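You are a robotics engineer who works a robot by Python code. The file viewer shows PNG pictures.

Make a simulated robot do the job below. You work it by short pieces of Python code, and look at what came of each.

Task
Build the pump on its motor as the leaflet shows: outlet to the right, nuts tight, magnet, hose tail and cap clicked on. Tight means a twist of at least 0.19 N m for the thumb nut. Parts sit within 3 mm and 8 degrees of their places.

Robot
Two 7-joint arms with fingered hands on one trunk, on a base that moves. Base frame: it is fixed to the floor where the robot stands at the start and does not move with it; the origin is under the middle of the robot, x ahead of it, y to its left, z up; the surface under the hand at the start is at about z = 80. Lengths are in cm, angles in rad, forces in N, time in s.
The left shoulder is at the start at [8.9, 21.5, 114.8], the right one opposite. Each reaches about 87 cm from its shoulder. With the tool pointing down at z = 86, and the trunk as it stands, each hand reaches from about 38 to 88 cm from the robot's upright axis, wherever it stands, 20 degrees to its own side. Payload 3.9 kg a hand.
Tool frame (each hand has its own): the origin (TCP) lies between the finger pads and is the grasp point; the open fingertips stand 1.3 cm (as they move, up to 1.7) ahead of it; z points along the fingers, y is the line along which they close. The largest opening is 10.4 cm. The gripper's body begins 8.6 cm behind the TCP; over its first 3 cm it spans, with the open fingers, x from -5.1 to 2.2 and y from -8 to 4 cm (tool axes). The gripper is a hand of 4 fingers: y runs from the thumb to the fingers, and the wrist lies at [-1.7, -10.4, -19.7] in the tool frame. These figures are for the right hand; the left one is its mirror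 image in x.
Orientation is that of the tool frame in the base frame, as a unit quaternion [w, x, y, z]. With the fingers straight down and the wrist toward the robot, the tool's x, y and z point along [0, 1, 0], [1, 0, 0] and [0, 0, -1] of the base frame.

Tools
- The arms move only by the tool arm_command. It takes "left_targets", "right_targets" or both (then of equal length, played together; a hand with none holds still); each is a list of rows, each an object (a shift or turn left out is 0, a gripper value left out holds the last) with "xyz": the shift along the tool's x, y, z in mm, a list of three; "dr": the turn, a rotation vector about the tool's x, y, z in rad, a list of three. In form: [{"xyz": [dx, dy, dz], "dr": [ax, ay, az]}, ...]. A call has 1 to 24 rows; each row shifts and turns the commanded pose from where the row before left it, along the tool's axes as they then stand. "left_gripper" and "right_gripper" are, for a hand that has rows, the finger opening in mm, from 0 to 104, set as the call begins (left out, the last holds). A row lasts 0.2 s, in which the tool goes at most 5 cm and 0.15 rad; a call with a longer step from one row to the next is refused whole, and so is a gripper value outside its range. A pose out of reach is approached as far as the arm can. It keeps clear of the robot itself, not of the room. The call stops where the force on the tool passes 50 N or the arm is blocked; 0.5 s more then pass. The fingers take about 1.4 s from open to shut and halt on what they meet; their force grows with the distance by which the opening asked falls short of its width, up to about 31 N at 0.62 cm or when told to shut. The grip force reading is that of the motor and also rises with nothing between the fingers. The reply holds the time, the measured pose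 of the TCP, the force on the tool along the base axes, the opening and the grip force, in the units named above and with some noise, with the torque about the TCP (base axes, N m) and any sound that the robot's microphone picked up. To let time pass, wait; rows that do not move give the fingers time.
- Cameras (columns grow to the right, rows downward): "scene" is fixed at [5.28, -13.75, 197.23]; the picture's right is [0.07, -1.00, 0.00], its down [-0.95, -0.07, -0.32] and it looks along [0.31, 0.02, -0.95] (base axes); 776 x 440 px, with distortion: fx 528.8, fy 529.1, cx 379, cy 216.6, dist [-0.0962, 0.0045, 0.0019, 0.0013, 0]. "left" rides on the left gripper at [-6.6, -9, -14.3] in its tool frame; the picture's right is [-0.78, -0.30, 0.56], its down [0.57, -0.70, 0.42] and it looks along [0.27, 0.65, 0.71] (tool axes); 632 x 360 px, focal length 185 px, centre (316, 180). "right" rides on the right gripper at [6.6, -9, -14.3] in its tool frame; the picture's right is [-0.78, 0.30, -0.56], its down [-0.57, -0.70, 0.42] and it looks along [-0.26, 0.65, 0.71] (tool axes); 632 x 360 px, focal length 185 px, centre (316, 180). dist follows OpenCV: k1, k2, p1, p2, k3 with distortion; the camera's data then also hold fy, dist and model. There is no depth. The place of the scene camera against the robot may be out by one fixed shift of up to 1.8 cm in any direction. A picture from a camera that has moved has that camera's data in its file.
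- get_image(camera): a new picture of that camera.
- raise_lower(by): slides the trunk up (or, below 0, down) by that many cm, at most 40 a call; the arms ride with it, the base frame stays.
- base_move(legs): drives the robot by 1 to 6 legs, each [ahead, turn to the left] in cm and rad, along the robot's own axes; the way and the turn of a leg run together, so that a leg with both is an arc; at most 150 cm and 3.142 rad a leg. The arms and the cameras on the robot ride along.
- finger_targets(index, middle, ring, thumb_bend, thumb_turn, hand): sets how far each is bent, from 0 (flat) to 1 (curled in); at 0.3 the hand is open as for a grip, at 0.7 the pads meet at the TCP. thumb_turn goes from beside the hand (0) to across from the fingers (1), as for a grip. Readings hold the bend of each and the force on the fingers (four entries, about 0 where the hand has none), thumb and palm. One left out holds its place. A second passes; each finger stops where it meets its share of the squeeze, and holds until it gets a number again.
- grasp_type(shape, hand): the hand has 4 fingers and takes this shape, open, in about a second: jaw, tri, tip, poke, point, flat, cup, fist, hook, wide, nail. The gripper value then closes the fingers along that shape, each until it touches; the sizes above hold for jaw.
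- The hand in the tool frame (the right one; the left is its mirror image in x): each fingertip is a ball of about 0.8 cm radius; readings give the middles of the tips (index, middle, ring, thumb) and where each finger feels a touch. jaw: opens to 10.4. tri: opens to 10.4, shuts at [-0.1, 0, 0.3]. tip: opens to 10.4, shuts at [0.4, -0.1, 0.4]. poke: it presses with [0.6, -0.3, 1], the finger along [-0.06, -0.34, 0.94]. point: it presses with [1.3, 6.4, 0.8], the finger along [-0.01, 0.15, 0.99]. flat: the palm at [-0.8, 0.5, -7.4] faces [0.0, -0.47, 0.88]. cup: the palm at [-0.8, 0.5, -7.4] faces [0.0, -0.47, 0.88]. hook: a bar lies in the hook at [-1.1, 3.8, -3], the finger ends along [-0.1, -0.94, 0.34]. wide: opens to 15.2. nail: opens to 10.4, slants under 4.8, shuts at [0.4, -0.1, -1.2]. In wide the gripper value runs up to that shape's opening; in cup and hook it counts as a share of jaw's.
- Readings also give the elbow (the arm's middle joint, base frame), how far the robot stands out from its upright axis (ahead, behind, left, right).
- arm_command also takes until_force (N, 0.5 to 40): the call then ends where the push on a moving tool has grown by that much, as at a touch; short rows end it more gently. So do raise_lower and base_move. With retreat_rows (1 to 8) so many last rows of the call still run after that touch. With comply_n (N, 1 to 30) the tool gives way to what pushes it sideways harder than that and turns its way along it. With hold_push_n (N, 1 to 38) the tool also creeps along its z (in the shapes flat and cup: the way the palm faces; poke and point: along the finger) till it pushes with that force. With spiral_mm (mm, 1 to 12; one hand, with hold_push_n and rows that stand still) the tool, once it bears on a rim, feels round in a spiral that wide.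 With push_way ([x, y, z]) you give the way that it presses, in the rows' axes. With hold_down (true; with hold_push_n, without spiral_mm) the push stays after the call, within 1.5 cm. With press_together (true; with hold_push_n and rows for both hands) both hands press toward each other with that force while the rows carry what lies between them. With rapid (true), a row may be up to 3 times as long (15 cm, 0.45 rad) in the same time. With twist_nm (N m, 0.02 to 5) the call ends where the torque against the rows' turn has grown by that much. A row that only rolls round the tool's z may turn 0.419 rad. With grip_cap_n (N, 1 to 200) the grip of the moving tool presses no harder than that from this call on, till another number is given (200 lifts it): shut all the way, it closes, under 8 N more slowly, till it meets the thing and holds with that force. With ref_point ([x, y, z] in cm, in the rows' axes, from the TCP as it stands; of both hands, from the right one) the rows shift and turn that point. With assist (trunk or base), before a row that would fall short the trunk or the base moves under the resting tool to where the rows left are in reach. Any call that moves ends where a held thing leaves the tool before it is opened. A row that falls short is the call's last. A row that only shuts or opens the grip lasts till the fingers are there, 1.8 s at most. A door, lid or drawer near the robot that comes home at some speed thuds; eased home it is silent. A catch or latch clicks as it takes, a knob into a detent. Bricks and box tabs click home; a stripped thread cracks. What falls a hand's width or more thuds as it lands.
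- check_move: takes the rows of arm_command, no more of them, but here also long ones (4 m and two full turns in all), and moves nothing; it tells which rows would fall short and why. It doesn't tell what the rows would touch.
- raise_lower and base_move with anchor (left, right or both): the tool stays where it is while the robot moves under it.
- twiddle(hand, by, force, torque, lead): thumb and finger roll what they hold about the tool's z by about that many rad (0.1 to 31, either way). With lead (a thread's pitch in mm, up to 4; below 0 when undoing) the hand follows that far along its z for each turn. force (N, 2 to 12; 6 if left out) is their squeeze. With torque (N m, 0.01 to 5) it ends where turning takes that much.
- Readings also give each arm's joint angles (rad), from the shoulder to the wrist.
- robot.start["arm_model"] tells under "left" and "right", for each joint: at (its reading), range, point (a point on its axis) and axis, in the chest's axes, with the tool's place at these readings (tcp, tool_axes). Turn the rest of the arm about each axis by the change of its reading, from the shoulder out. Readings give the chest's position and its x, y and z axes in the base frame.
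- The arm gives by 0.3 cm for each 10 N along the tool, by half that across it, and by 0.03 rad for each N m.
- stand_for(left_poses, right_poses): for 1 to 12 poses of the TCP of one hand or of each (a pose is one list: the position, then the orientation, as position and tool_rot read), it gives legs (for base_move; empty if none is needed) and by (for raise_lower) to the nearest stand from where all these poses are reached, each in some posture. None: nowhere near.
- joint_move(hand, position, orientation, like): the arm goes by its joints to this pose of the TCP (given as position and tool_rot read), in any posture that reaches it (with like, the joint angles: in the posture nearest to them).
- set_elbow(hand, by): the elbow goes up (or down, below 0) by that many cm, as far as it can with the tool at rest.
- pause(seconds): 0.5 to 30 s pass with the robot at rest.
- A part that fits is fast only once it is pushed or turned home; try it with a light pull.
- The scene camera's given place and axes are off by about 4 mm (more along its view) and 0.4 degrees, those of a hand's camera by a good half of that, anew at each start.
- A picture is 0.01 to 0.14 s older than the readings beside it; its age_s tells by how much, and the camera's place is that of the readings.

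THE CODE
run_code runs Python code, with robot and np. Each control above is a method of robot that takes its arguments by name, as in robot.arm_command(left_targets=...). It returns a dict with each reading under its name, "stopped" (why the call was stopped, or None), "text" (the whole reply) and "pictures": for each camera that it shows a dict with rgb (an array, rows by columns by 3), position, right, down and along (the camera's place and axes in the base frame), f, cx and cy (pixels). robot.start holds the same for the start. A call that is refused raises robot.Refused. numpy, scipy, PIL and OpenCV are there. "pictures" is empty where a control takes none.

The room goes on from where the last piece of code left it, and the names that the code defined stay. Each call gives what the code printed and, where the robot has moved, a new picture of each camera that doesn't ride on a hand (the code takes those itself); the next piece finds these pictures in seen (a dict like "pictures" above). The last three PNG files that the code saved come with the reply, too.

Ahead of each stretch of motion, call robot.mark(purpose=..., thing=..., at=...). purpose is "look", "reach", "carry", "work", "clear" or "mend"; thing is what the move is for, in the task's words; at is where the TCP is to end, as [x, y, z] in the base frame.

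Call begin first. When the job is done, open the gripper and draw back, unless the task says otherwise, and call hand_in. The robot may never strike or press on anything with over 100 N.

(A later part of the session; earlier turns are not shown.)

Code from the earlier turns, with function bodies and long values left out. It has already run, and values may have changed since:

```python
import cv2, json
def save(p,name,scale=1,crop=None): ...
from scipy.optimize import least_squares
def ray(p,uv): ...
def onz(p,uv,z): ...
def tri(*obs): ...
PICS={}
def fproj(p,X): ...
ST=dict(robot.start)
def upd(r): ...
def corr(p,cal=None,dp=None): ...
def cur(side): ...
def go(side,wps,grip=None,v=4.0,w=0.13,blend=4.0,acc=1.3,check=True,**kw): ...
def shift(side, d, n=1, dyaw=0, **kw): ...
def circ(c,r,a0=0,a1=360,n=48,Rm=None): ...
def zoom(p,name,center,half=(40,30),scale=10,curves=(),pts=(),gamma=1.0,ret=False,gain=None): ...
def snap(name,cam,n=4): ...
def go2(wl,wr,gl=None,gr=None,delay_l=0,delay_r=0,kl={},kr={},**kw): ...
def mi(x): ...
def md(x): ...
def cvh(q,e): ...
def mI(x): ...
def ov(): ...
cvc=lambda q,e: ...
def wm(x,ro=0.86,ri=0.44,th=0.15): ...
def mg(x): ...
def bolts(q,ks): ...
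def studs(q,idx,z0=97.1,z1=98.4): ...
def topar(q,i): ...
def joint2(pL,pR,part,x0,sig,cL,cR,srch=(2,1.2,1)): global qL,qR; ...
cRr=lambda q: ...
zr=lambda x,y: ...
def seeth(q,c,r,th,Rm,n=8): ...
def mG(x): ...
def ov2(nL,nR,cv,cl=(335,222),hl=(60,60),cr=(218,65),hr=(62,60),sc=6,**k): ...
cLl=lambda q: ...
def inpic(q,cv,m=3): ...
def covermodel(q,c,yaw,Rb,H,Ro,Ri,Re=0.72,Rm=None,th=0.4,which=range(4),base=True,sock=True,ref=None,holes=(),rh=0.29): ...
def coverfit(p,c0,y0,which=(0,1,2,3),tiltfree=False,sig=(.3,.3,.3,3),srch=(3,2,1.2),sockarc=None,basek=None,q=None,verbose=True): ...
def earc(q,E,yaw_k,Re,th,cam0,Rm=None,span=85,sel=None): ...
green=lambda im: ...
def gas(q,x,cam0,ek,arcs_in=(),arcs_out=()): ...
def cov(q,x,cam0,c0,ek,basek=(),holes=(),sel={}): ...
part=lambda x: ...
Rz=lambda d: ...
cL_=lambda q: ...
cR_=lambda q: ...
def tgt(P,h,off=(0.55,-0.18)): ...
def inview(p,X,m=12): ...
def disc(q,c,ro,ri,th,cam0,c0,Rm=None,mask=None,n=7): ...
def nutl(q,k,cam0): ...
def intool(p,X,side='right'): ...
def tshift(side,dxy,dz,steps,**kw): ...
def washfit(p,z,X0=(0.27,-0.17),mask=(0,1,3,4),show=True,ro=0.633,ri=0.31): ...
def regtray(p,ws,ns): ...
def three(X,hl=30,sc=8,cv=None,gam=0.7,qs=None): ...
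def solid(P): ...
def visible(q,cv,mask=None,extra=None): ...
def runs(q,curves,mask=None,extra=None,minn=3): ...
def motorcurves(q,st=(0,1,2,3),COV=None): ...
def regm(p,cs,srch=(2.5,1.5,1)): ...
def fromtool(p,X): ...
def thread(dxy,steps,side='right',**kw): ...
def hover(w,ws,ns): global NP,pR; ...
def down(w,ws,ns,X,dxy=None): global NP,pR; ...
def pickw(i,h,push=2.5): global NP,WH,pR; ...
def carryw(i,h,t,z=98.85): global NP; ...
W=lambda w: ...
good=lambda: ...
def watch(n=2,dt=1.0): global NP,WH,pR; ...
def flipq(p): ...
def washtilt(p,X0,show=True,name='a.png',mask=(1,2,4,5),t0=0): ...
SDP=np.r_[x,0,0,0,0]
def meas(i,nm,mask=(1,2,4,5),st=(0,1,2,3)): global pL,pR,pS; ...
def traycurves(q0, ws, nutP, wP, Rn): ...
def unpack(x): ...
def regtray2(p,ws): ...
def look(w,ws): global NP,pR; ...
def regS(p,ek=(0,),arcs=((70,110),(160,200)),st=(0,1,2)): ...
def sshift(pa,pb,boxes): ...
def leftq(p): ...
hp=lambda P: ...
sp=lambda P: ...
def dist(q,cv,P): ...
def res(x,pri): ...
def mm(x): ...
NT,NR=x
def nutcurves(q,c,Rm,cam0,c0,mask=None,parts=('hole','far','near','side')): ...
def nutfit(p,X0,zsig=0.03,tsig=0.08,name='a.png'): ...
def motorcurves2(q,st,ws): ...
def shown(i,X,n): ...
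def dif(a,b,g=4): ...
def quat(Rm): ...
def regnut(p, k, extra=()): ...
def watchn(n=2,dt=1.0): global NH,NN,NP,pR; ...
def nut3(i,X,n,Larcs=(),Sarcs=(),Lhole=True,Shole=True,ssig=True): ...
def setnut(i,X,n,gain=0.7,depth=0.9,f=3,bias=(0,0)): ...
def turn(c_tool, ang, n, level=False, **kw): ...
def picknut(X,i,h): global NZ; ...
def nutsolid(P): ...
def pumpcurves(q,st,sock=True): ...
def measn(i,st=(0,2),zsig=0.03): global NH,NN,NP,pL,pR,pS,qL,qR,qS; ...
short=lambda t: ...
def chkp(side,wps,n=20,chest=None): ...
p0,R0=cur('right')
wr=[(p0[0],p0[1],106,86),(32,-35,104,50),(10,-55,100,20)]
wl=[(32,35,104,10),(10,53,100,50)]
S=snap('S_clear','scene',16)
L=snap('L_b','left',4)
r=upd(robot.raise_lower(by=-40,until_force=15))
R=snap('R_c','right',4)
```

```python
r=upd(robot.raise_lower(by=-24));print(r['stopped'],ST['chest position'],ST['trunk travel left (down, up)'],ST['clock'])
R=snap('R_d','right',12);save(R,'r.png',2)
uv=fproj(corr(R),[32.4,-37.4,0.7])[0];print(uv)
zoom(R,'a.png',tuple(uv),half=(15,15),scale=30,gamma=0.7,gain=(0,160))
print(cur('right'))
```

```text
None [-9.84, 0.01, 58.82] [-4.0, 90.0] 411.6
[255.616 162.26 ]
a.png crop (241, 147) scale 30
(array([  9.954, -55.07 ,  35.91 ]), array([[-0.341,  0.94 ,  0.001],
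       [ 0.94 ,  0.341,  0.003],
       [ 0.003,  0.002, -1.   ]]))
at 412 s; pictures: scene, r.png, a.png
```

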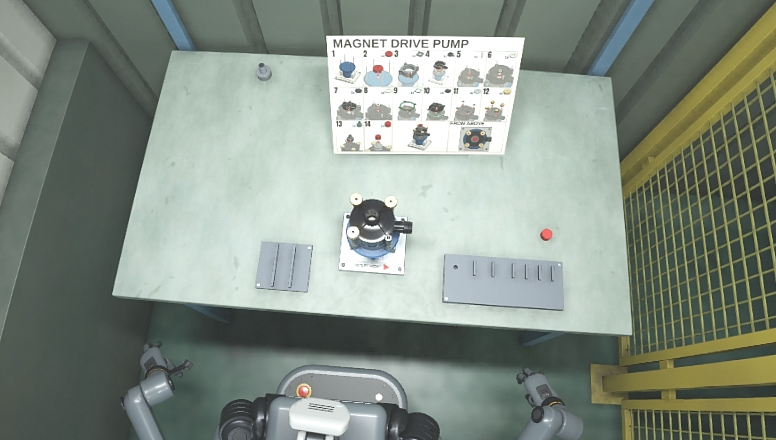

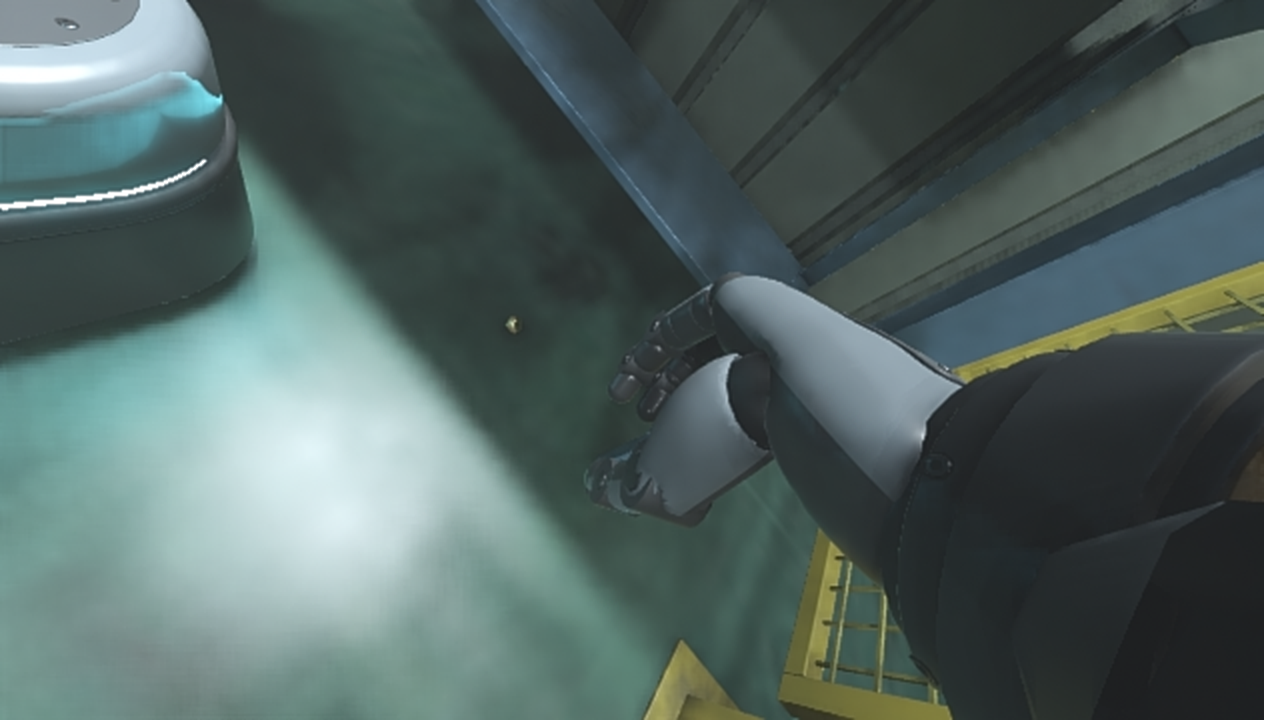

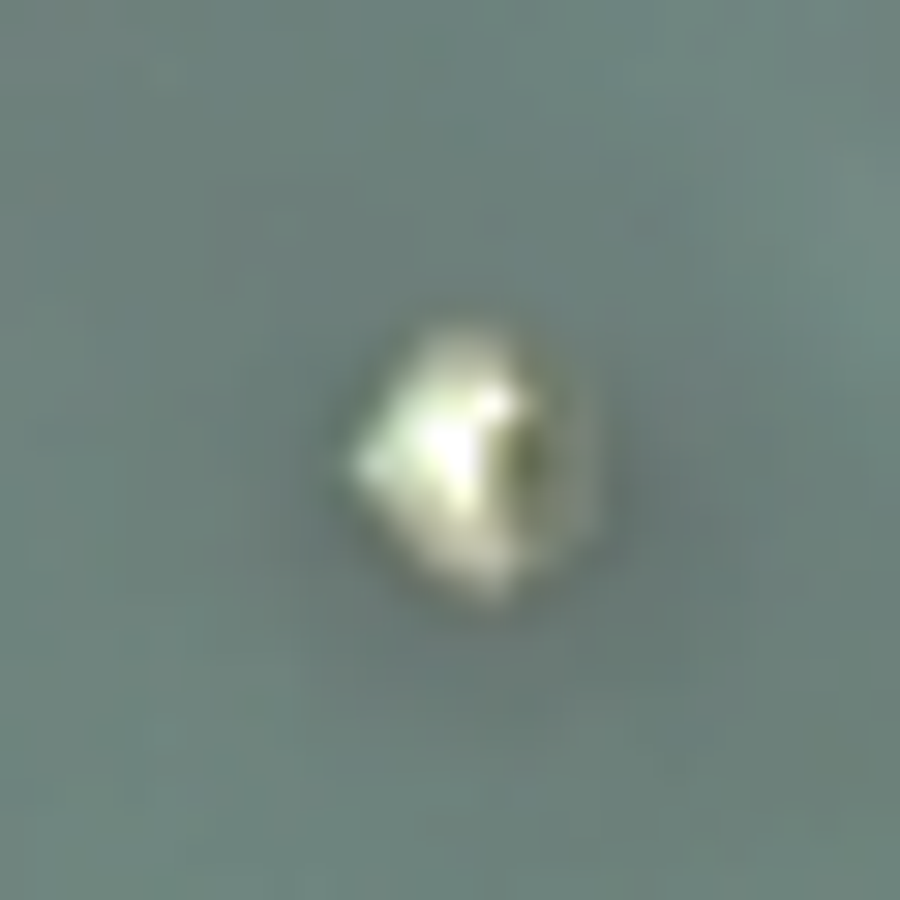

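```python
qb,qc,qd=[corr(PICS[k]) for k in('R_b','R_c','R_d')]
print(tri((qb,(218.3,218.4)),(qc,(237.3,191)),(qd,(256.7,162))), onz(qd,(256.7,162),0.7))
def plane(q,a,b):
    o,v1=ray(q,a);_,v2=ray(q,b);n=np.cross(v1,v2);return n/np.linalg.norm(n),o
def line2(q1,a1,b1,q2,a2,b2,ys=(-20,-37,-55)):
    n1,o1=plane(q1,a1,b1);n2,o2=plane(q2,a2,b2)
    for y in ys: print(np.linalg.solve(np.array([n1,n2,[0,1,0]]),[n1@o1,n2@o2,y]))
line2(qc,(170,0),(310,177),qd,(237.5,0),(353,140))
line2(qc,(237,0),(348,144),qd,(296,0),(403,140))
for h in (20,40): print(h,chkp('right',[(22,-46,20,h),(32.3,-37.4,7,h),(32.3,-37.4,1,h)]))
```

```text
(array([ 32.651, -37.295,   0.717]), array([0.31 , 0.099, 0.226])) [ 32.777 -37.485   0.7  ]
[ 50.258 -20.     21.47 ]
[ 48.988 -37.     22.504]
[ 47.642 -55.     23.599]
[ 89.55 -20.    20.65]
[ 89.162 -37.     20.552]
[ 88.752 -55.     20.449]
20 OK
40 OK
at 412 s; pictures: scene
```

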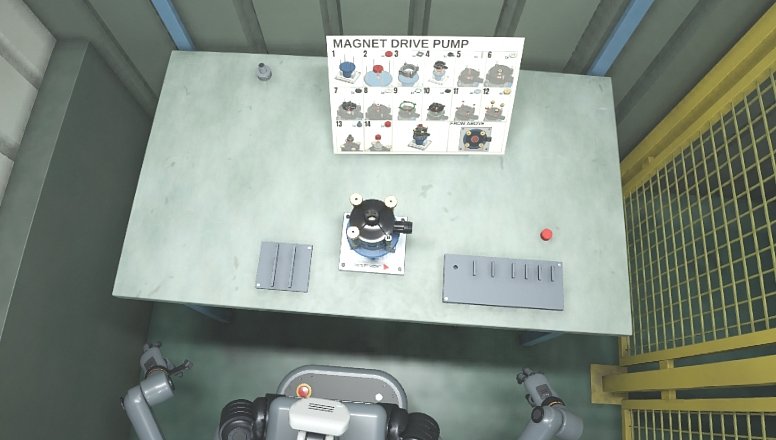

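```python
robot.mark(purpose='mend',thing='thumb nut on the floor',at=[32.6,-37.3,6])
r=go('right',[(22,-46,20,20),(32.6,-37.3,9,20),(32.6,-37.3,5.5,20)],v=4.5)
print(ST['right_elbow'],ST['right_joint angles'])
R=snap('R_e','right',16);save(R,'r.png',2)
zoom(R,'a.png',[32.7,-37.4,0.7],half=(20,20),scale=22,gamma=0.7,gain=(0,200))
```

```text
[right] t=414.7 p=[ 32.63 -37.23   5.45] h=20.0 zax=[-0.002  0.   ] F=[-0.2, 0.5, -0.1] M=[0.01, 0.0, 0.01] w=3.29 gf=0.1 ff=[0.0, 0.0, 0.0, 0.0, 0.1, 0.0]
   >> right joints allow a turn about the tool's z of: [0.524, -3.316]
[-9.76, -33.35, 32.56] [-0.319, 0.391, 0.052, 1.785, 0.712, -0.904, -0.527]
a.png crop (272, 207) scale 22
at 415 s; pictures: scene, r.png, a.png
```

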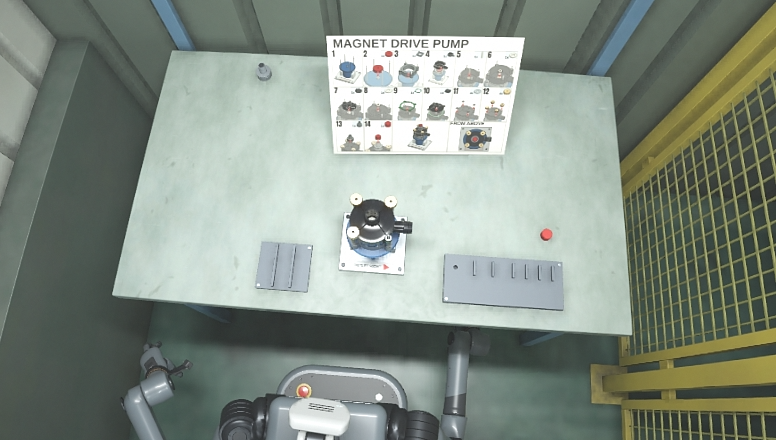

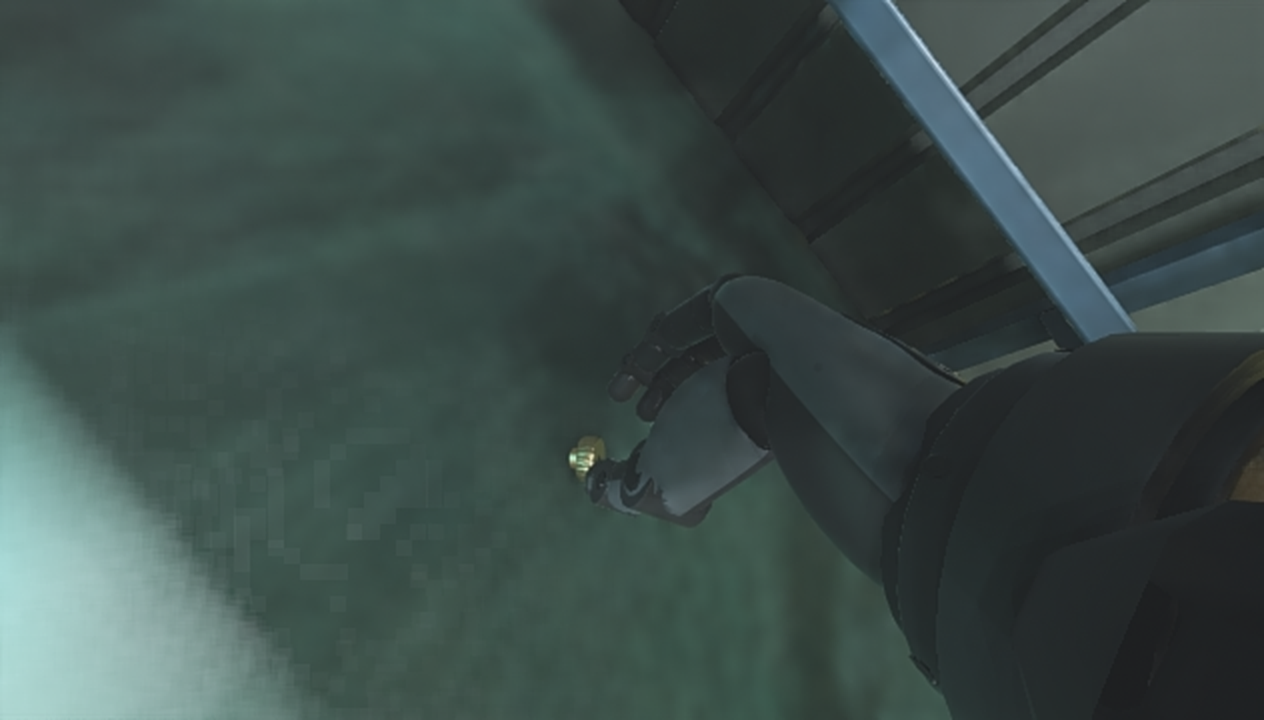

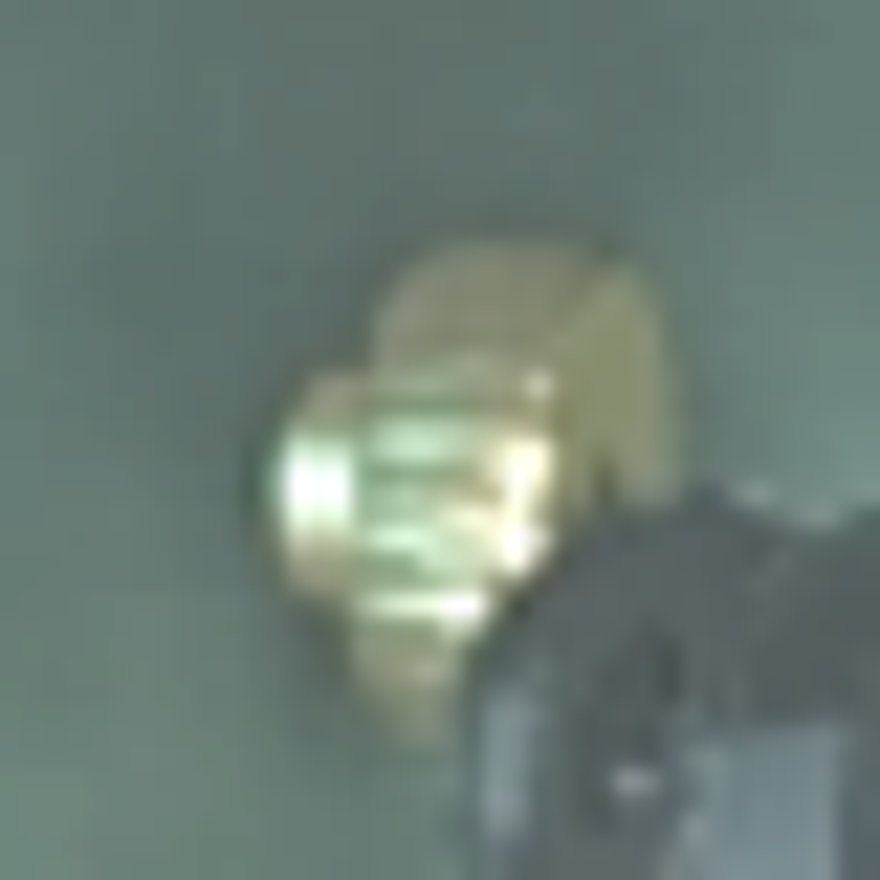

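```python
qe=corr(PICS['R_e']);qe['_c']=1
def nframe(az,el):
    n=np.array([np.cos(np.radians(el))*np.cos(np.radians(az)),np.cos(np.radians(el))*np.sin(np.radians(az)),np.sin(np.radians(el))])
    u=np.cross([0,0,1],n);u/=np.linalg.norm(u);return np.c_[u,np.cross(n,u),n]
def nutrings(C,Rm,rc=0.68):
    n=Rm[:,2];T=C+n*NT/2
    return [circ(T,NR,n=60,Rm=Rm),circ(T-n*NT,NR,n=60,Rm=Rm),circ(T-n*1.53,rc,n=40,Rm=Rm),circ(T,0.25,n=14,Rm=Rm)]
# hand-picked outline points in the zoomed picture (crop 272,207, scale 22)
Z2=lambda pts:(np.array(pts,float)+0.5)/22-0.5+[272,207]
top_pts=Z2([(620,262),(665,320),(682,420),(575,305),(545,370),(680,480)])
bot_pts=Z2([(470,240),(405,275),(370,340),(352,620),(375,700),(415,748)])
col_pts=Z2([(325,372),(285,410),(268,480),(285,570),(315,600)])
from scipy.spatial import cKDTree
def res(x,zc=None):
    Rm=nframe(x[3],x[4]);n=Rm[:,2];T=x[:3]+n*NT/2;out=[]
    for pts,c,r_ in((top_pts,T,NR),(bot_pts,T-n*NT,NR),(col_pts,T-n*1.53,x[5])):
        out+=list(cKDTree(fproj(qe,circ(c,r_,0,359.5,720,Rm))).query(pts)[0]/0.3)
    return np.r_[out,(x[2]-1.2)/0.25,(x[5]-0.68)/0.1]
for az0,el0 in((-50,0),(-50,40),(-20,0)):
    s=least_squares(res,[32.7,-37.5,1.2,az0,el0,0.68],x_scale=[.1,.1,.1,5,5,.1],diff_step=1e-4);print(s.x,s.cost)
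x=s.x
zoom(qe,'a.png',(292,227),half=(20,20),scale=22,gamma=0.7,gain=(0,200),curves=nutrings(x[:3],nframe(x[3],x[4]),x[5]))
qd['_c']=1
zoom(qd,'b.png',(256,162),half=(10,10),scale=40,gamma=0.7,gain=(0,200),curves=nutrings(x[:3],nframe(x[3],x[4]),x[5]))
```

```text
[ 32.29  -37.66    1.653 -44.747   9.414   0.596] 14.298139056358796
[ 32.43  -37.717   1.505 -58.392  46.216   0.653] 16.873221211705474
[ 32.33  -37.673   1.584 -44.697   9.129   0.592] 14.378361919247823
a.png crop (272, 207) scale 22
b.png crop (246, 152) scale 40
at 415 s; pictures: a.png, b.png
```

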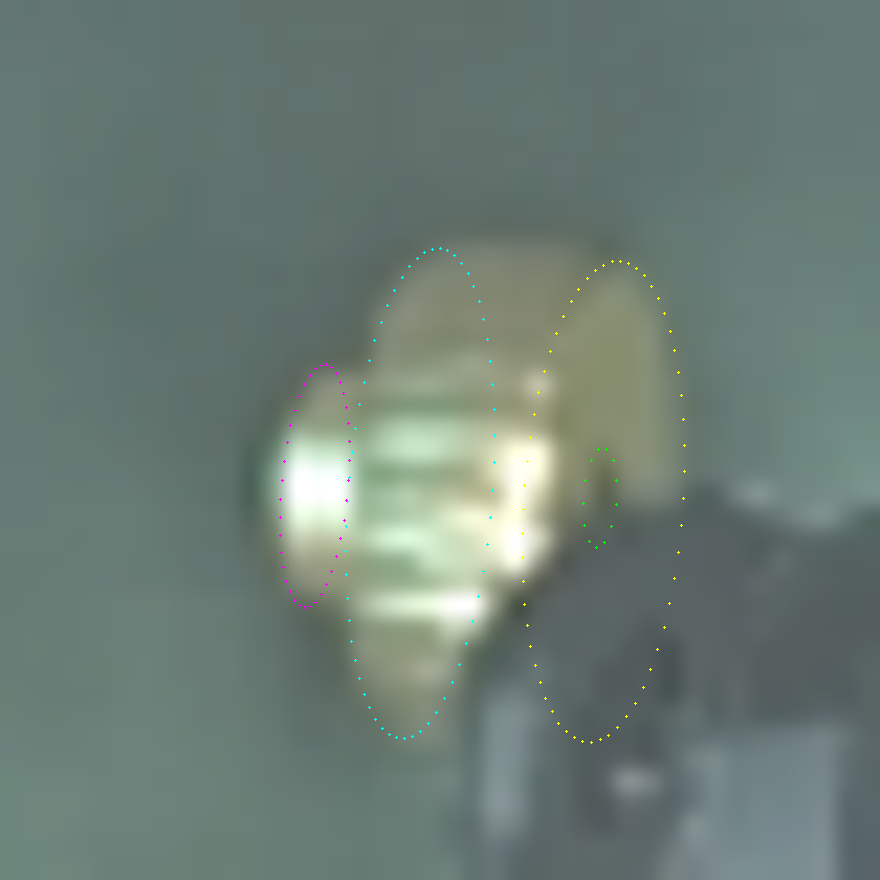

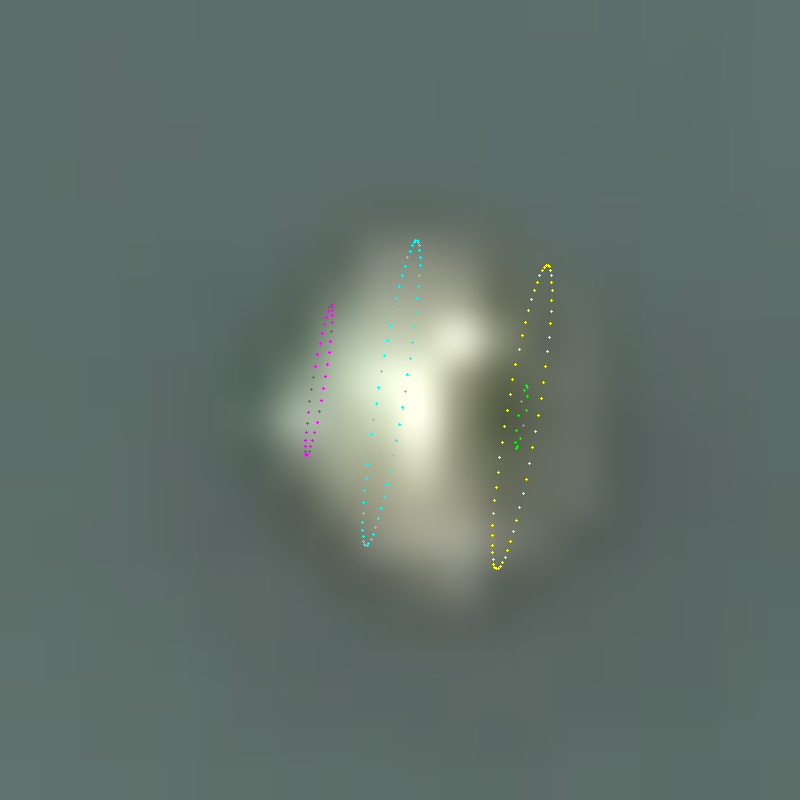

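```python
s=least_squares(res,[32.7,-37.5,1.2,-58,46,0.68],x_scale=[.1,.1,.1,5,5,.1],diff_step=1e-4);x=s.x;print(x)
a=zoom(qe,'',(292,227),half=(16,16),scale=22,gamma=0.7,gain=(0,200),curves=nutrings(x[:3],nframe(x[3],x[4]),x[5]),ret=True)
b=zoom(qd,'',(256,162),half=(8,8),scale=44,gamma=0.7,gain=(0,200),curves=nutrings(x[:3]+[0.1,0,-0.3],nframe(x[3],x[4]),x[5]),ret=True)
save(np.hstack([a,b]),'a.png')
# what the alternative looks like: sign of the top-face normal towards the cameras
for az,el in((-45,9),(-58,46),(-58,-20)):
    n=nframe(az,el)[:,2]
    print(az,el,[round(float(n@(q['position']-x[:3])/np.linalg.norm(q['position']-x[:3])),2) for q in(qe,qd,corr(PICS['R_c']),corr(PICS['R_b']))])
```

```text
[ 32.386 -37.705   1.58  -58.108  46.084   0.645]
crop (276, 211) scale 22
crop (248, 154) scale 44
-45 9 [-0.32, -0.09, -0.02, 0.04]
-58 46 [0.34, 0.52, 0.6, 0.65]
-58 -20 [-0.67, -0.36, -0.37, -0.37]
at 415 s; pictures: a.png
```

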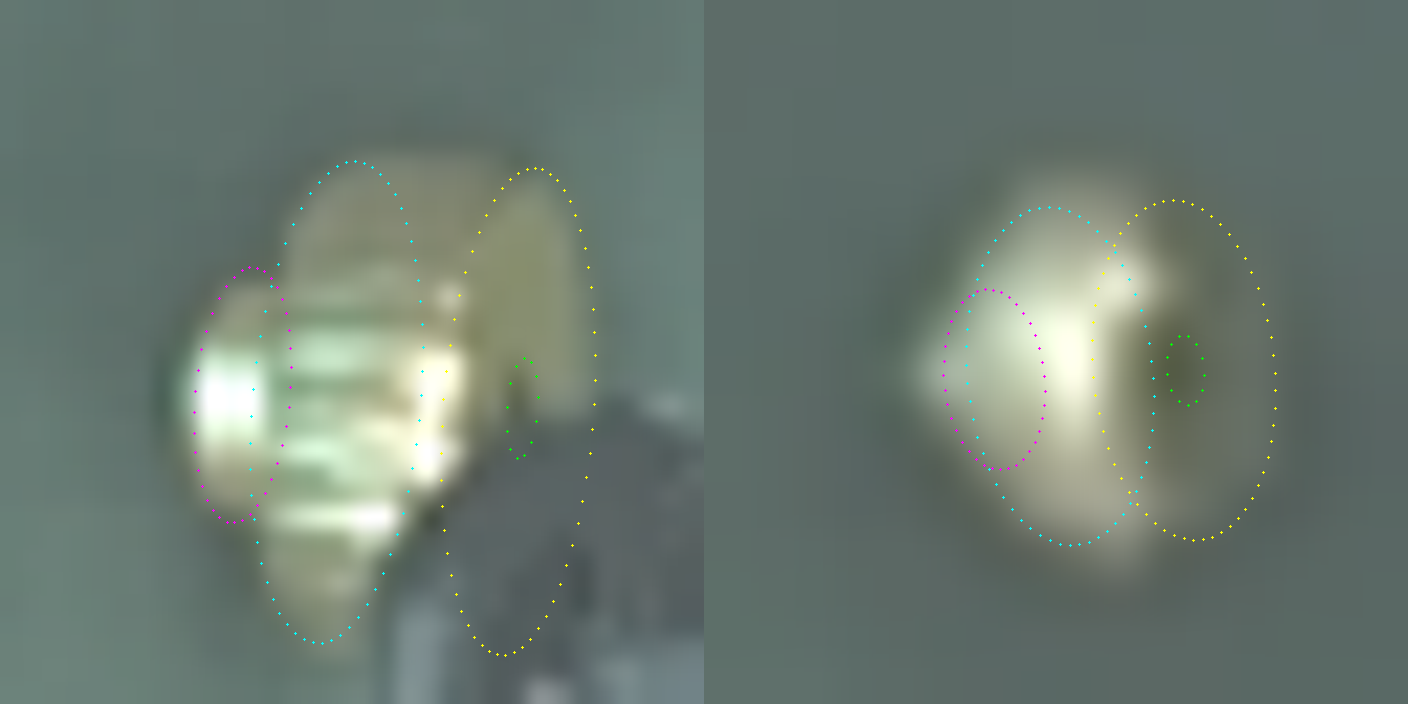

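```python
def resz(y):
    return res(np.r_[y[0],y[1],1.2,y[2],y[3],y[4]])
s=least_squares(resz,[32.6,-37.6,-58,46,0.65],x_scale=[.1,.1,5,5,.1],diff_step=1e-4);print(s.x,s.cost)
CN=np.array([s.x[0],s.x[1],1.2]);az=np.radians(-58);u=np.array([np.cos(az),np.sin(az)])
t=tgt(CN[:2]+1.3*u,20,(0.87,2.43));print(t)
robot.mark(purpose='mend',thing='thumb nut on the floor (stand it up)',at=[*t,3.4])
r=go('right',[(t[0],t[1],5.0,20),(t[0],t[1],3.45,20)],v=1.5,acc=0.6,blend=1.0)
R=snap('R_f','right',16);qf=corr(R);qf['_c']=1
zoom(qf,'a.png',CN,half=(30,24),scale=18,gamma=0.7,gain=(0,200),curves=nutrings(CN,nframe(-58,46),0.65))
```

```text
[ 32.607 -37.772 -58.883  46.902   0.684] 18.67582332433715
[ 31.31  -40.523]
[right] t=416.1 p=[ 31.27 -40.66   3.43] h=20.0 zax=[-0.001 -0.   ] F=[1.2, -0.3, 0.3] M=[-0.01, 0.0, -0.01] w=3.29 gf=0.1 ff=[0.0, 0.0, 0.0, 0.0, 0.0, 0.1]
   >> right joints allow a turn about the tool's z of: [0.524, -3.142]
a.png crop (262, 171) scale 18
at 416 s; pictures: scene, a.png
```

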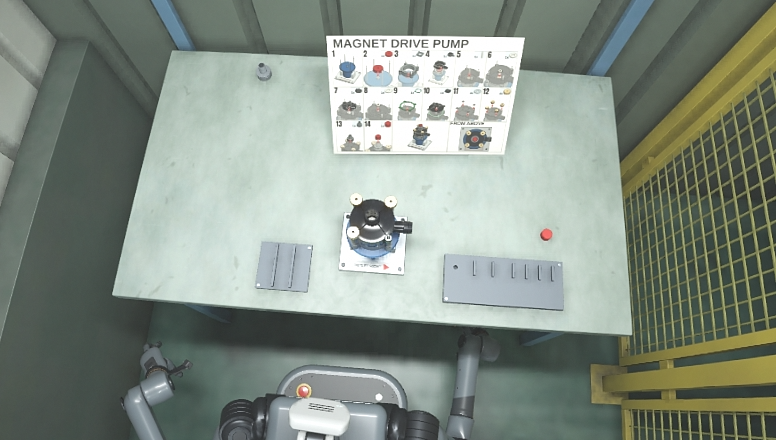

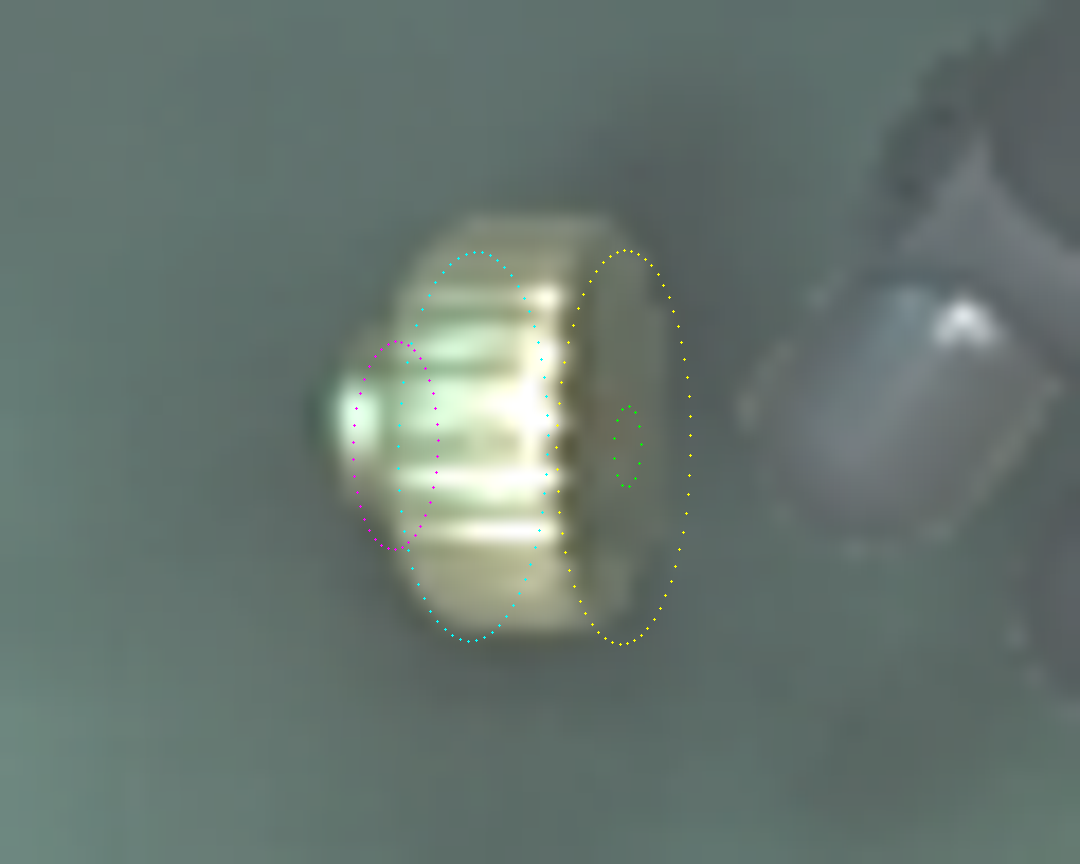

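```python
ue=fproj(qe,CN)[0];uf=fproj(qf,CN)[0]+[-0.7,-1.3];print(ue,uf)
X,e=tri((qe,ue),(qf,uf));print(X,e)
print('in tool',intool(R,X),intool(R,onz(qf,uf,1.2)),ST['right_fingertips'])
```

```text
[295.096 228.831] [291.476 193.991]
[ 32.17  -37.622   1.899] [0.031 0.031]
in tool [2.321 1.819 1.484] [2.17  2.271 2.182] [[0.87, 2.43, 0.36], [-1.06, 2.45, 0.38], [-3.09, -0.69, -5.36], [-0.03, -2.56, 0.36]]
at 416 s; pictures: none, as the robot has not moved
```

```python
r=shift('right',[-u[0]*1.5,-u[1]*1.5,0.0],n=6,until_force=3)
R=snap('R_g','right',8);qg=corr(R);qg['_c']=1
zoom(qg,'a.png',(300,197),half=(30,24),scale=18,gamma=0.7,gain=(0,200))
```

```text
[right] t=417.6 p=[ 30.47 -39.37   3.43] h=20.0 zax=[-0.003 -0.003] F=[0.3, 0.4, -0.9] M=[0.0, 0.01, 0.01] w=3.29 gf=0.1 ff=[0.0, 0.0, 0.0, 0.1, 0.0, 0.0]
   >> right joints allow a turn about the tool's z of: [0.524, -3.316]
a.png crop (270, 173) scale 18
at 418 s; pictures: scene, a.png
```

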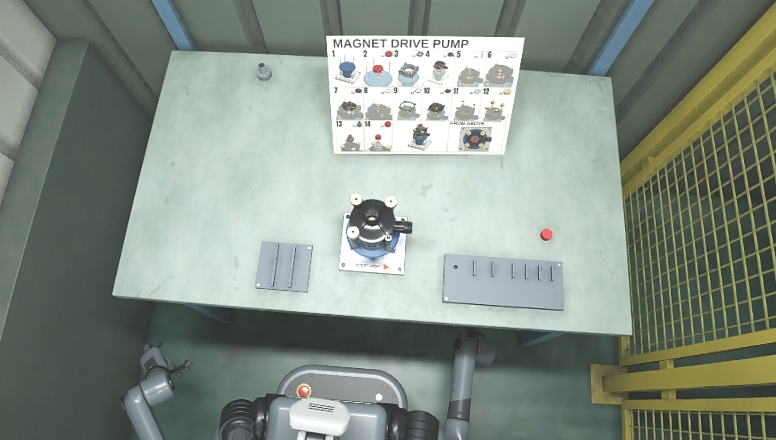

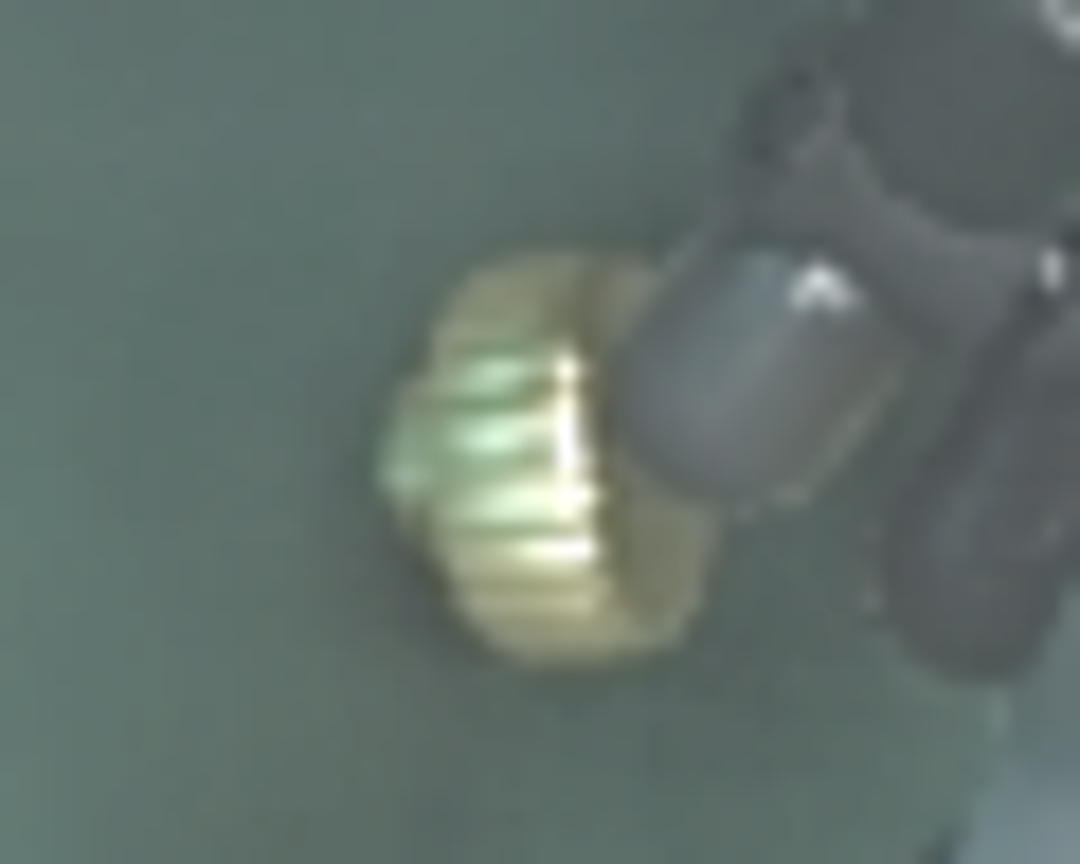

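```python
def sil(q,C,Rm,rc=0.66,rr=NR):
    n=Rm[:,2];T=C+n*NT/2
    P1=fproj(q,np.r_[circ(T,rr,n=60,Rm=Rm),circ(T-n*NT,rr,n=60,Rm=Rm)]);P2=fproj(q,np.r_[circ(T-n*1.53,rc,n=40,Rm=Rm),circ(T-n*NT,rc,n=40,Rm=Rm)])
    return [cv2.convexHull(P.astype(np.float32)) for P in(P1,P2)],fproj(q,circ(T,rr,0,359.5,720,Rm))
def fitside(q,outl,face,x0,zs=0.05):
    def rs(x):
        hs,F=sil(q,x[:3],nframe(x[3],x[4]),rr=x[5])
        d=[max(cv2.pointPolygonTest(h_,(float(p[0]),float(p[1])),True) for h_ in hs) for p in outl]
        return np.r_[np.array(d)/0.3,cKDTree(F).query(face)[0]/0.3,(x[2]-x0[2])/zs,(x[5]-NR)/0.1]
    s=least_squares(rs,x0,x_scale=[.1,.1,.1,5,5,.1],diff_step=3e-4);print(s.x,s.cost);return s.x
Zg=lambda pts,c,s_:(np.array(pts,float)+0.5)/s_-0.5+c
xg=fitside(qg,Zg([(600,250),(520,255),(460,290),(432,345),(385,410),(376,470),(400,515),(455,600),(510,660),(590,668),(670,645),(712,560)],[270,173],18),Zg([(590,280),(580,400),(597,500),(612,590),(700,600)],[270,173],18),[32.6,-37.6,1.2,-58,50,NR])
xf=fitside(qf,Zg([(590,213),(480,215),(420,260),(395,310),(350,350),(332,415),(350,490),(410,580),(470,630),(570,632),(620,605),(668,500),(668,320)],[262,171],18),Zg([(580,250),(563,300),(558,420),(565,530),(580,600)],[262,171],18),[32.6,-37.6,1.2,-58,46,NR])
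a=zoom(qg,'',(300,198),half=(18,18),scale=20,gamma=0.7,gain=(0,200),curves=nutrings(xg[:3],nframe(xg[3],xg[4]),0.66),ret=True)
b=zoom(qf,'',(291,194),half=(18,18),scale=20,gamma=0.7,gain=(0,200),curves=nutrings(xf[:3],nframe(xf[3],xf[4]),0.66),ret=True)
save(np.hstack([b,a]),'a.png')
```

```text
[ 32.616 -37.507   1.202 -50.186  50.061   1.284] 8.742237545946224
[ 32.639 -37.586   1.215 -55.703  42.207   1.278] 6.784019263584725
crop (282, 180) scale 20
crop (273, 176) scale 20
at 418 s; pictures: a.png
```

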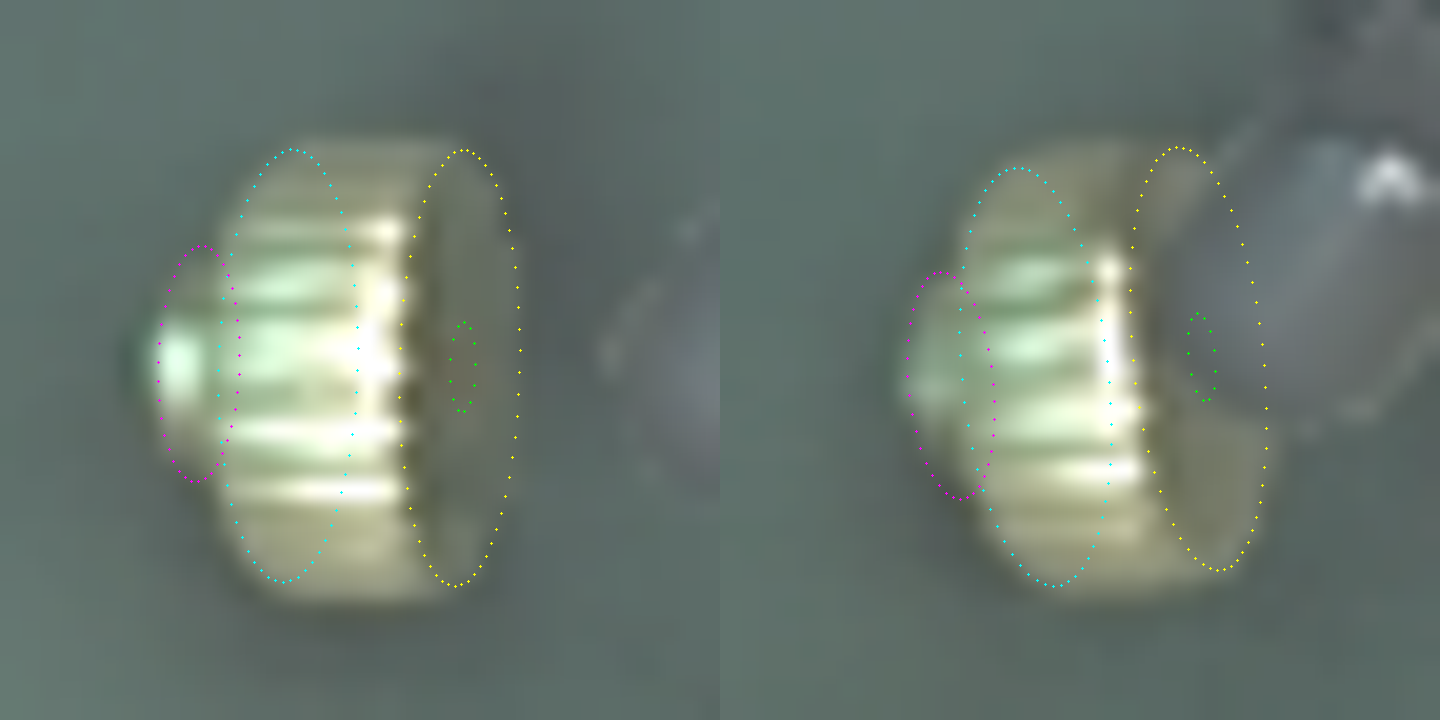

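```python
r=shift('right',[-u[0]*0.55,-u[1]*0.55,0.0],n=3,until_force=3)
R=snap('R_h','right',8);qh=corr(R);qh['_c']=1
zoom(qh,'a.png',(300,197),half=(30,24),scale=18,gamma=0.7,gain=(0,200))
```

```text
[right] t=418.6 p=[ 30.22 -38.91   3.4 ] h=20.0 zax=[-0.001 -0.002] F=[0.6, 0.1, -0.3] M=[-0.01, 0.01, -0.01] w=3.29 gf=0.1 ff=[0.0, 0.1, 0.1, 0.0, 0.0, 0.1]
   >> right joints allow a turn about the tool's z of: [0.524, -3.316]
a.png crop (270, 173) scale 18
at 419 s; pictures: scene, a.png
```

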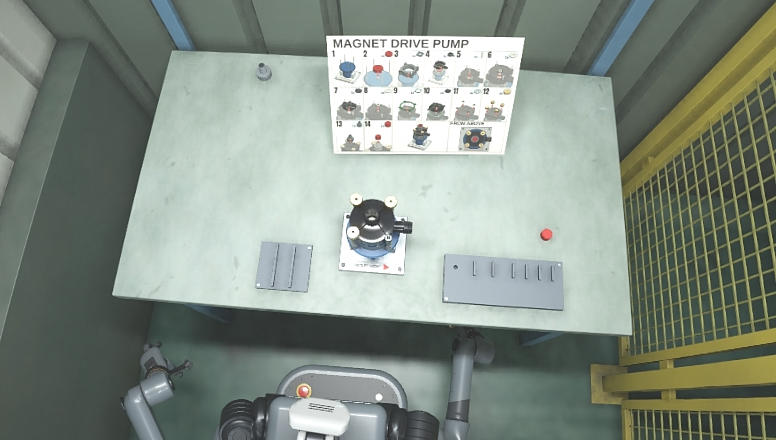

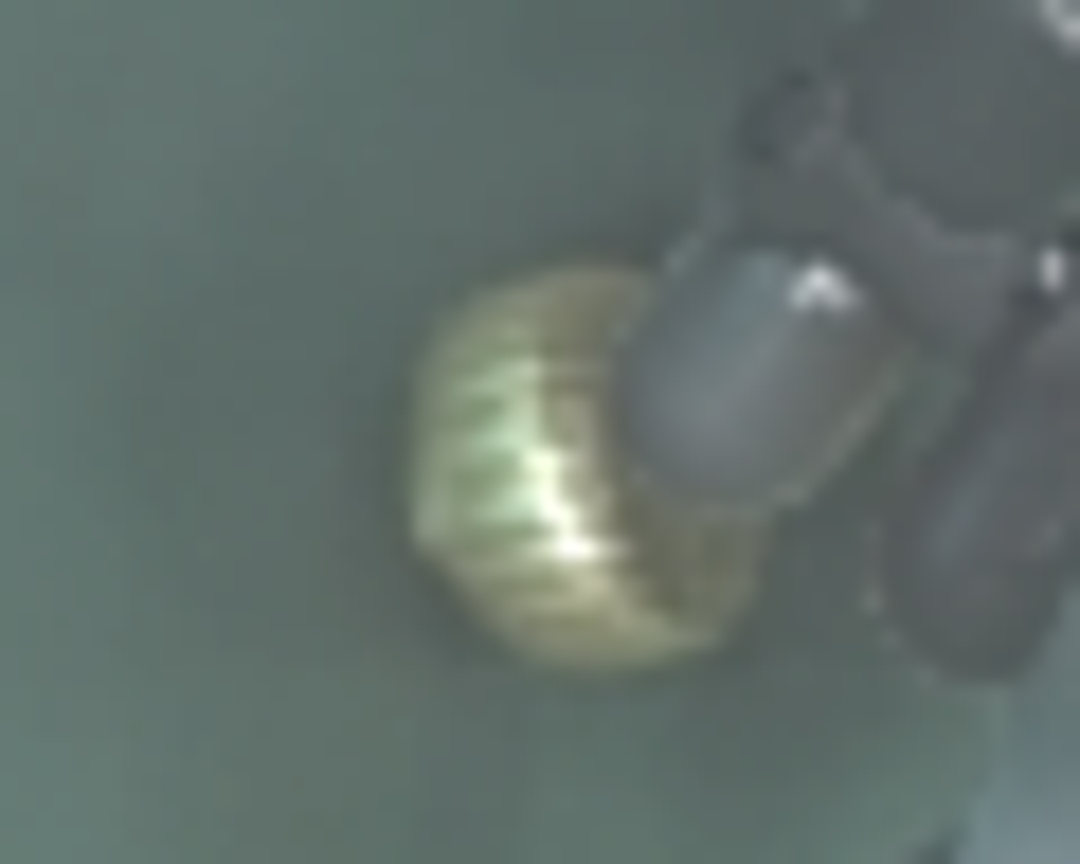

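```python
R=snap('R_h','right',8);qh=corr(R);qh['_c']=1
zoom(qh,'a.png',(300,197),half=(30,24),scale=18,gamma=0.7,gain=(0,200))
```

```text
a.png crop (270, 173) scale 18
at 419 s; pictures: a.png
```

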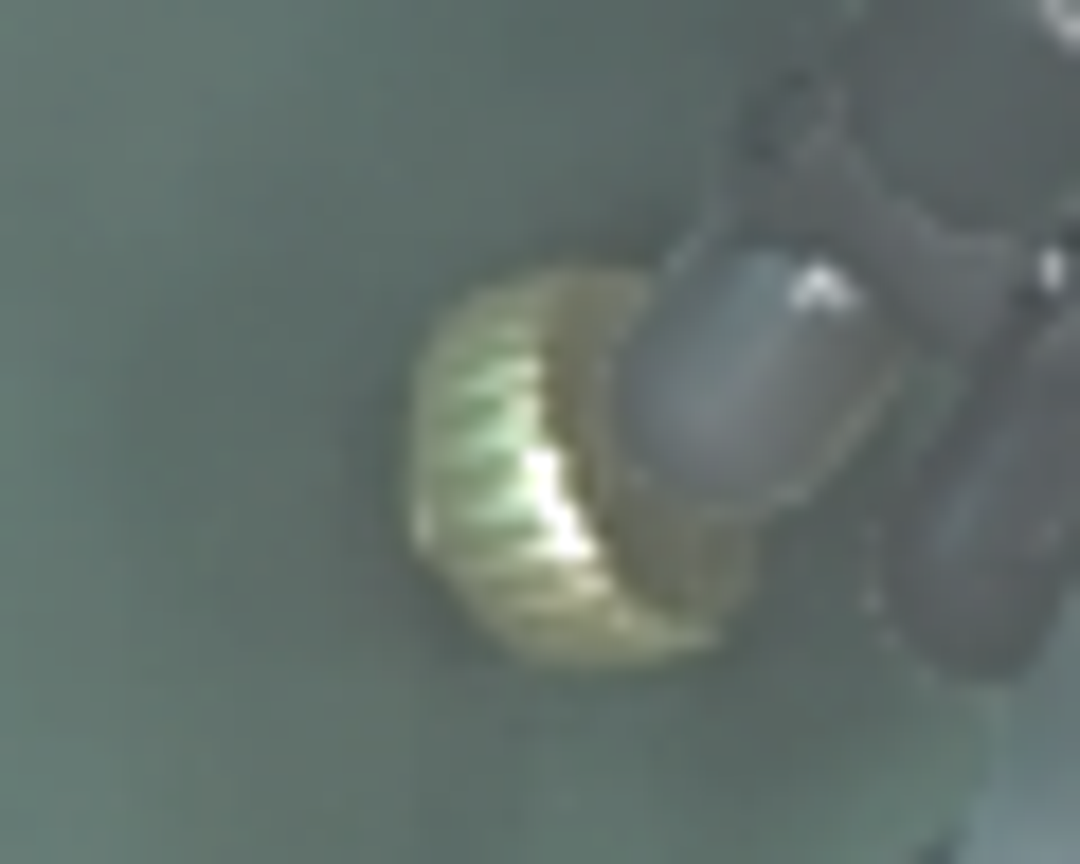

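```python
xh=fitside(qh,Zg([(620,265),(550,265),(470,292),(425,350),(408,450),(412,530),(470,615),(530,662),(620,668),(710,645),(750,580)],[270,173],18),Zg([(545,320),(545,400),(570,480),(610,565),(670,615),(748,590)],[270,173],18),[32.5,-37.3,1.2,-40,62,1.27])
zoom(qh,'a.png',(302,198),half=(18,18),scale=20,gamma=0.7,gain=(0,200),curves=nutrings(xh[:3],nframe(xh[3],xh[4]),0.66))
print(intool(R,xh[:3]))
```

```text
[ 32.431 -37.199   1.182 -34.244  62.769   1.27 ] 7.776461416453173
a.png crop (284, 180) scale 20
[0.777 2.641 2.221]
at 419 s; pictures: a.png
```

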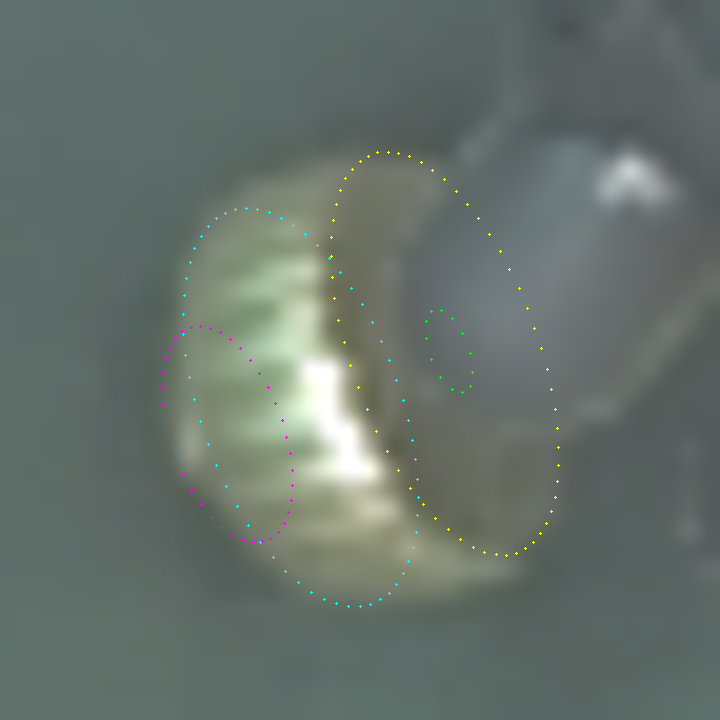

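```python
a_=np.radians(144);r=shift('right',[np.cos(a_)*0.7,np.sin(a_)*0.7,-0.3],n=4,until_force=2)
R=snap('R_i','right',8);R=snap('R_i','right',8);qi=corr(R);qi['_c']=1
zoom(qi,'a.png',(300,197),half=(30,24),scale=18,gamma=0.7,gain=(0,200))
```

```text
[right] t=419.9 p=[ 29.66 -38.49   3.12] h=19.9 zax=[-0.001 -0.002] F=[0.3, 0.2, 0.4] M=[-0.03, 0.01, 0.0] w=3.29 gf=0.1 ff=[0.0, 0.0, 0.0, 0.1, 0.0, 0.0]
   >> right joints allow a turn about the tool's z of: [0.524, -3.316]
a.png crop (270, 173) scale 18
at 420 s; pictures: scene, a.png
```

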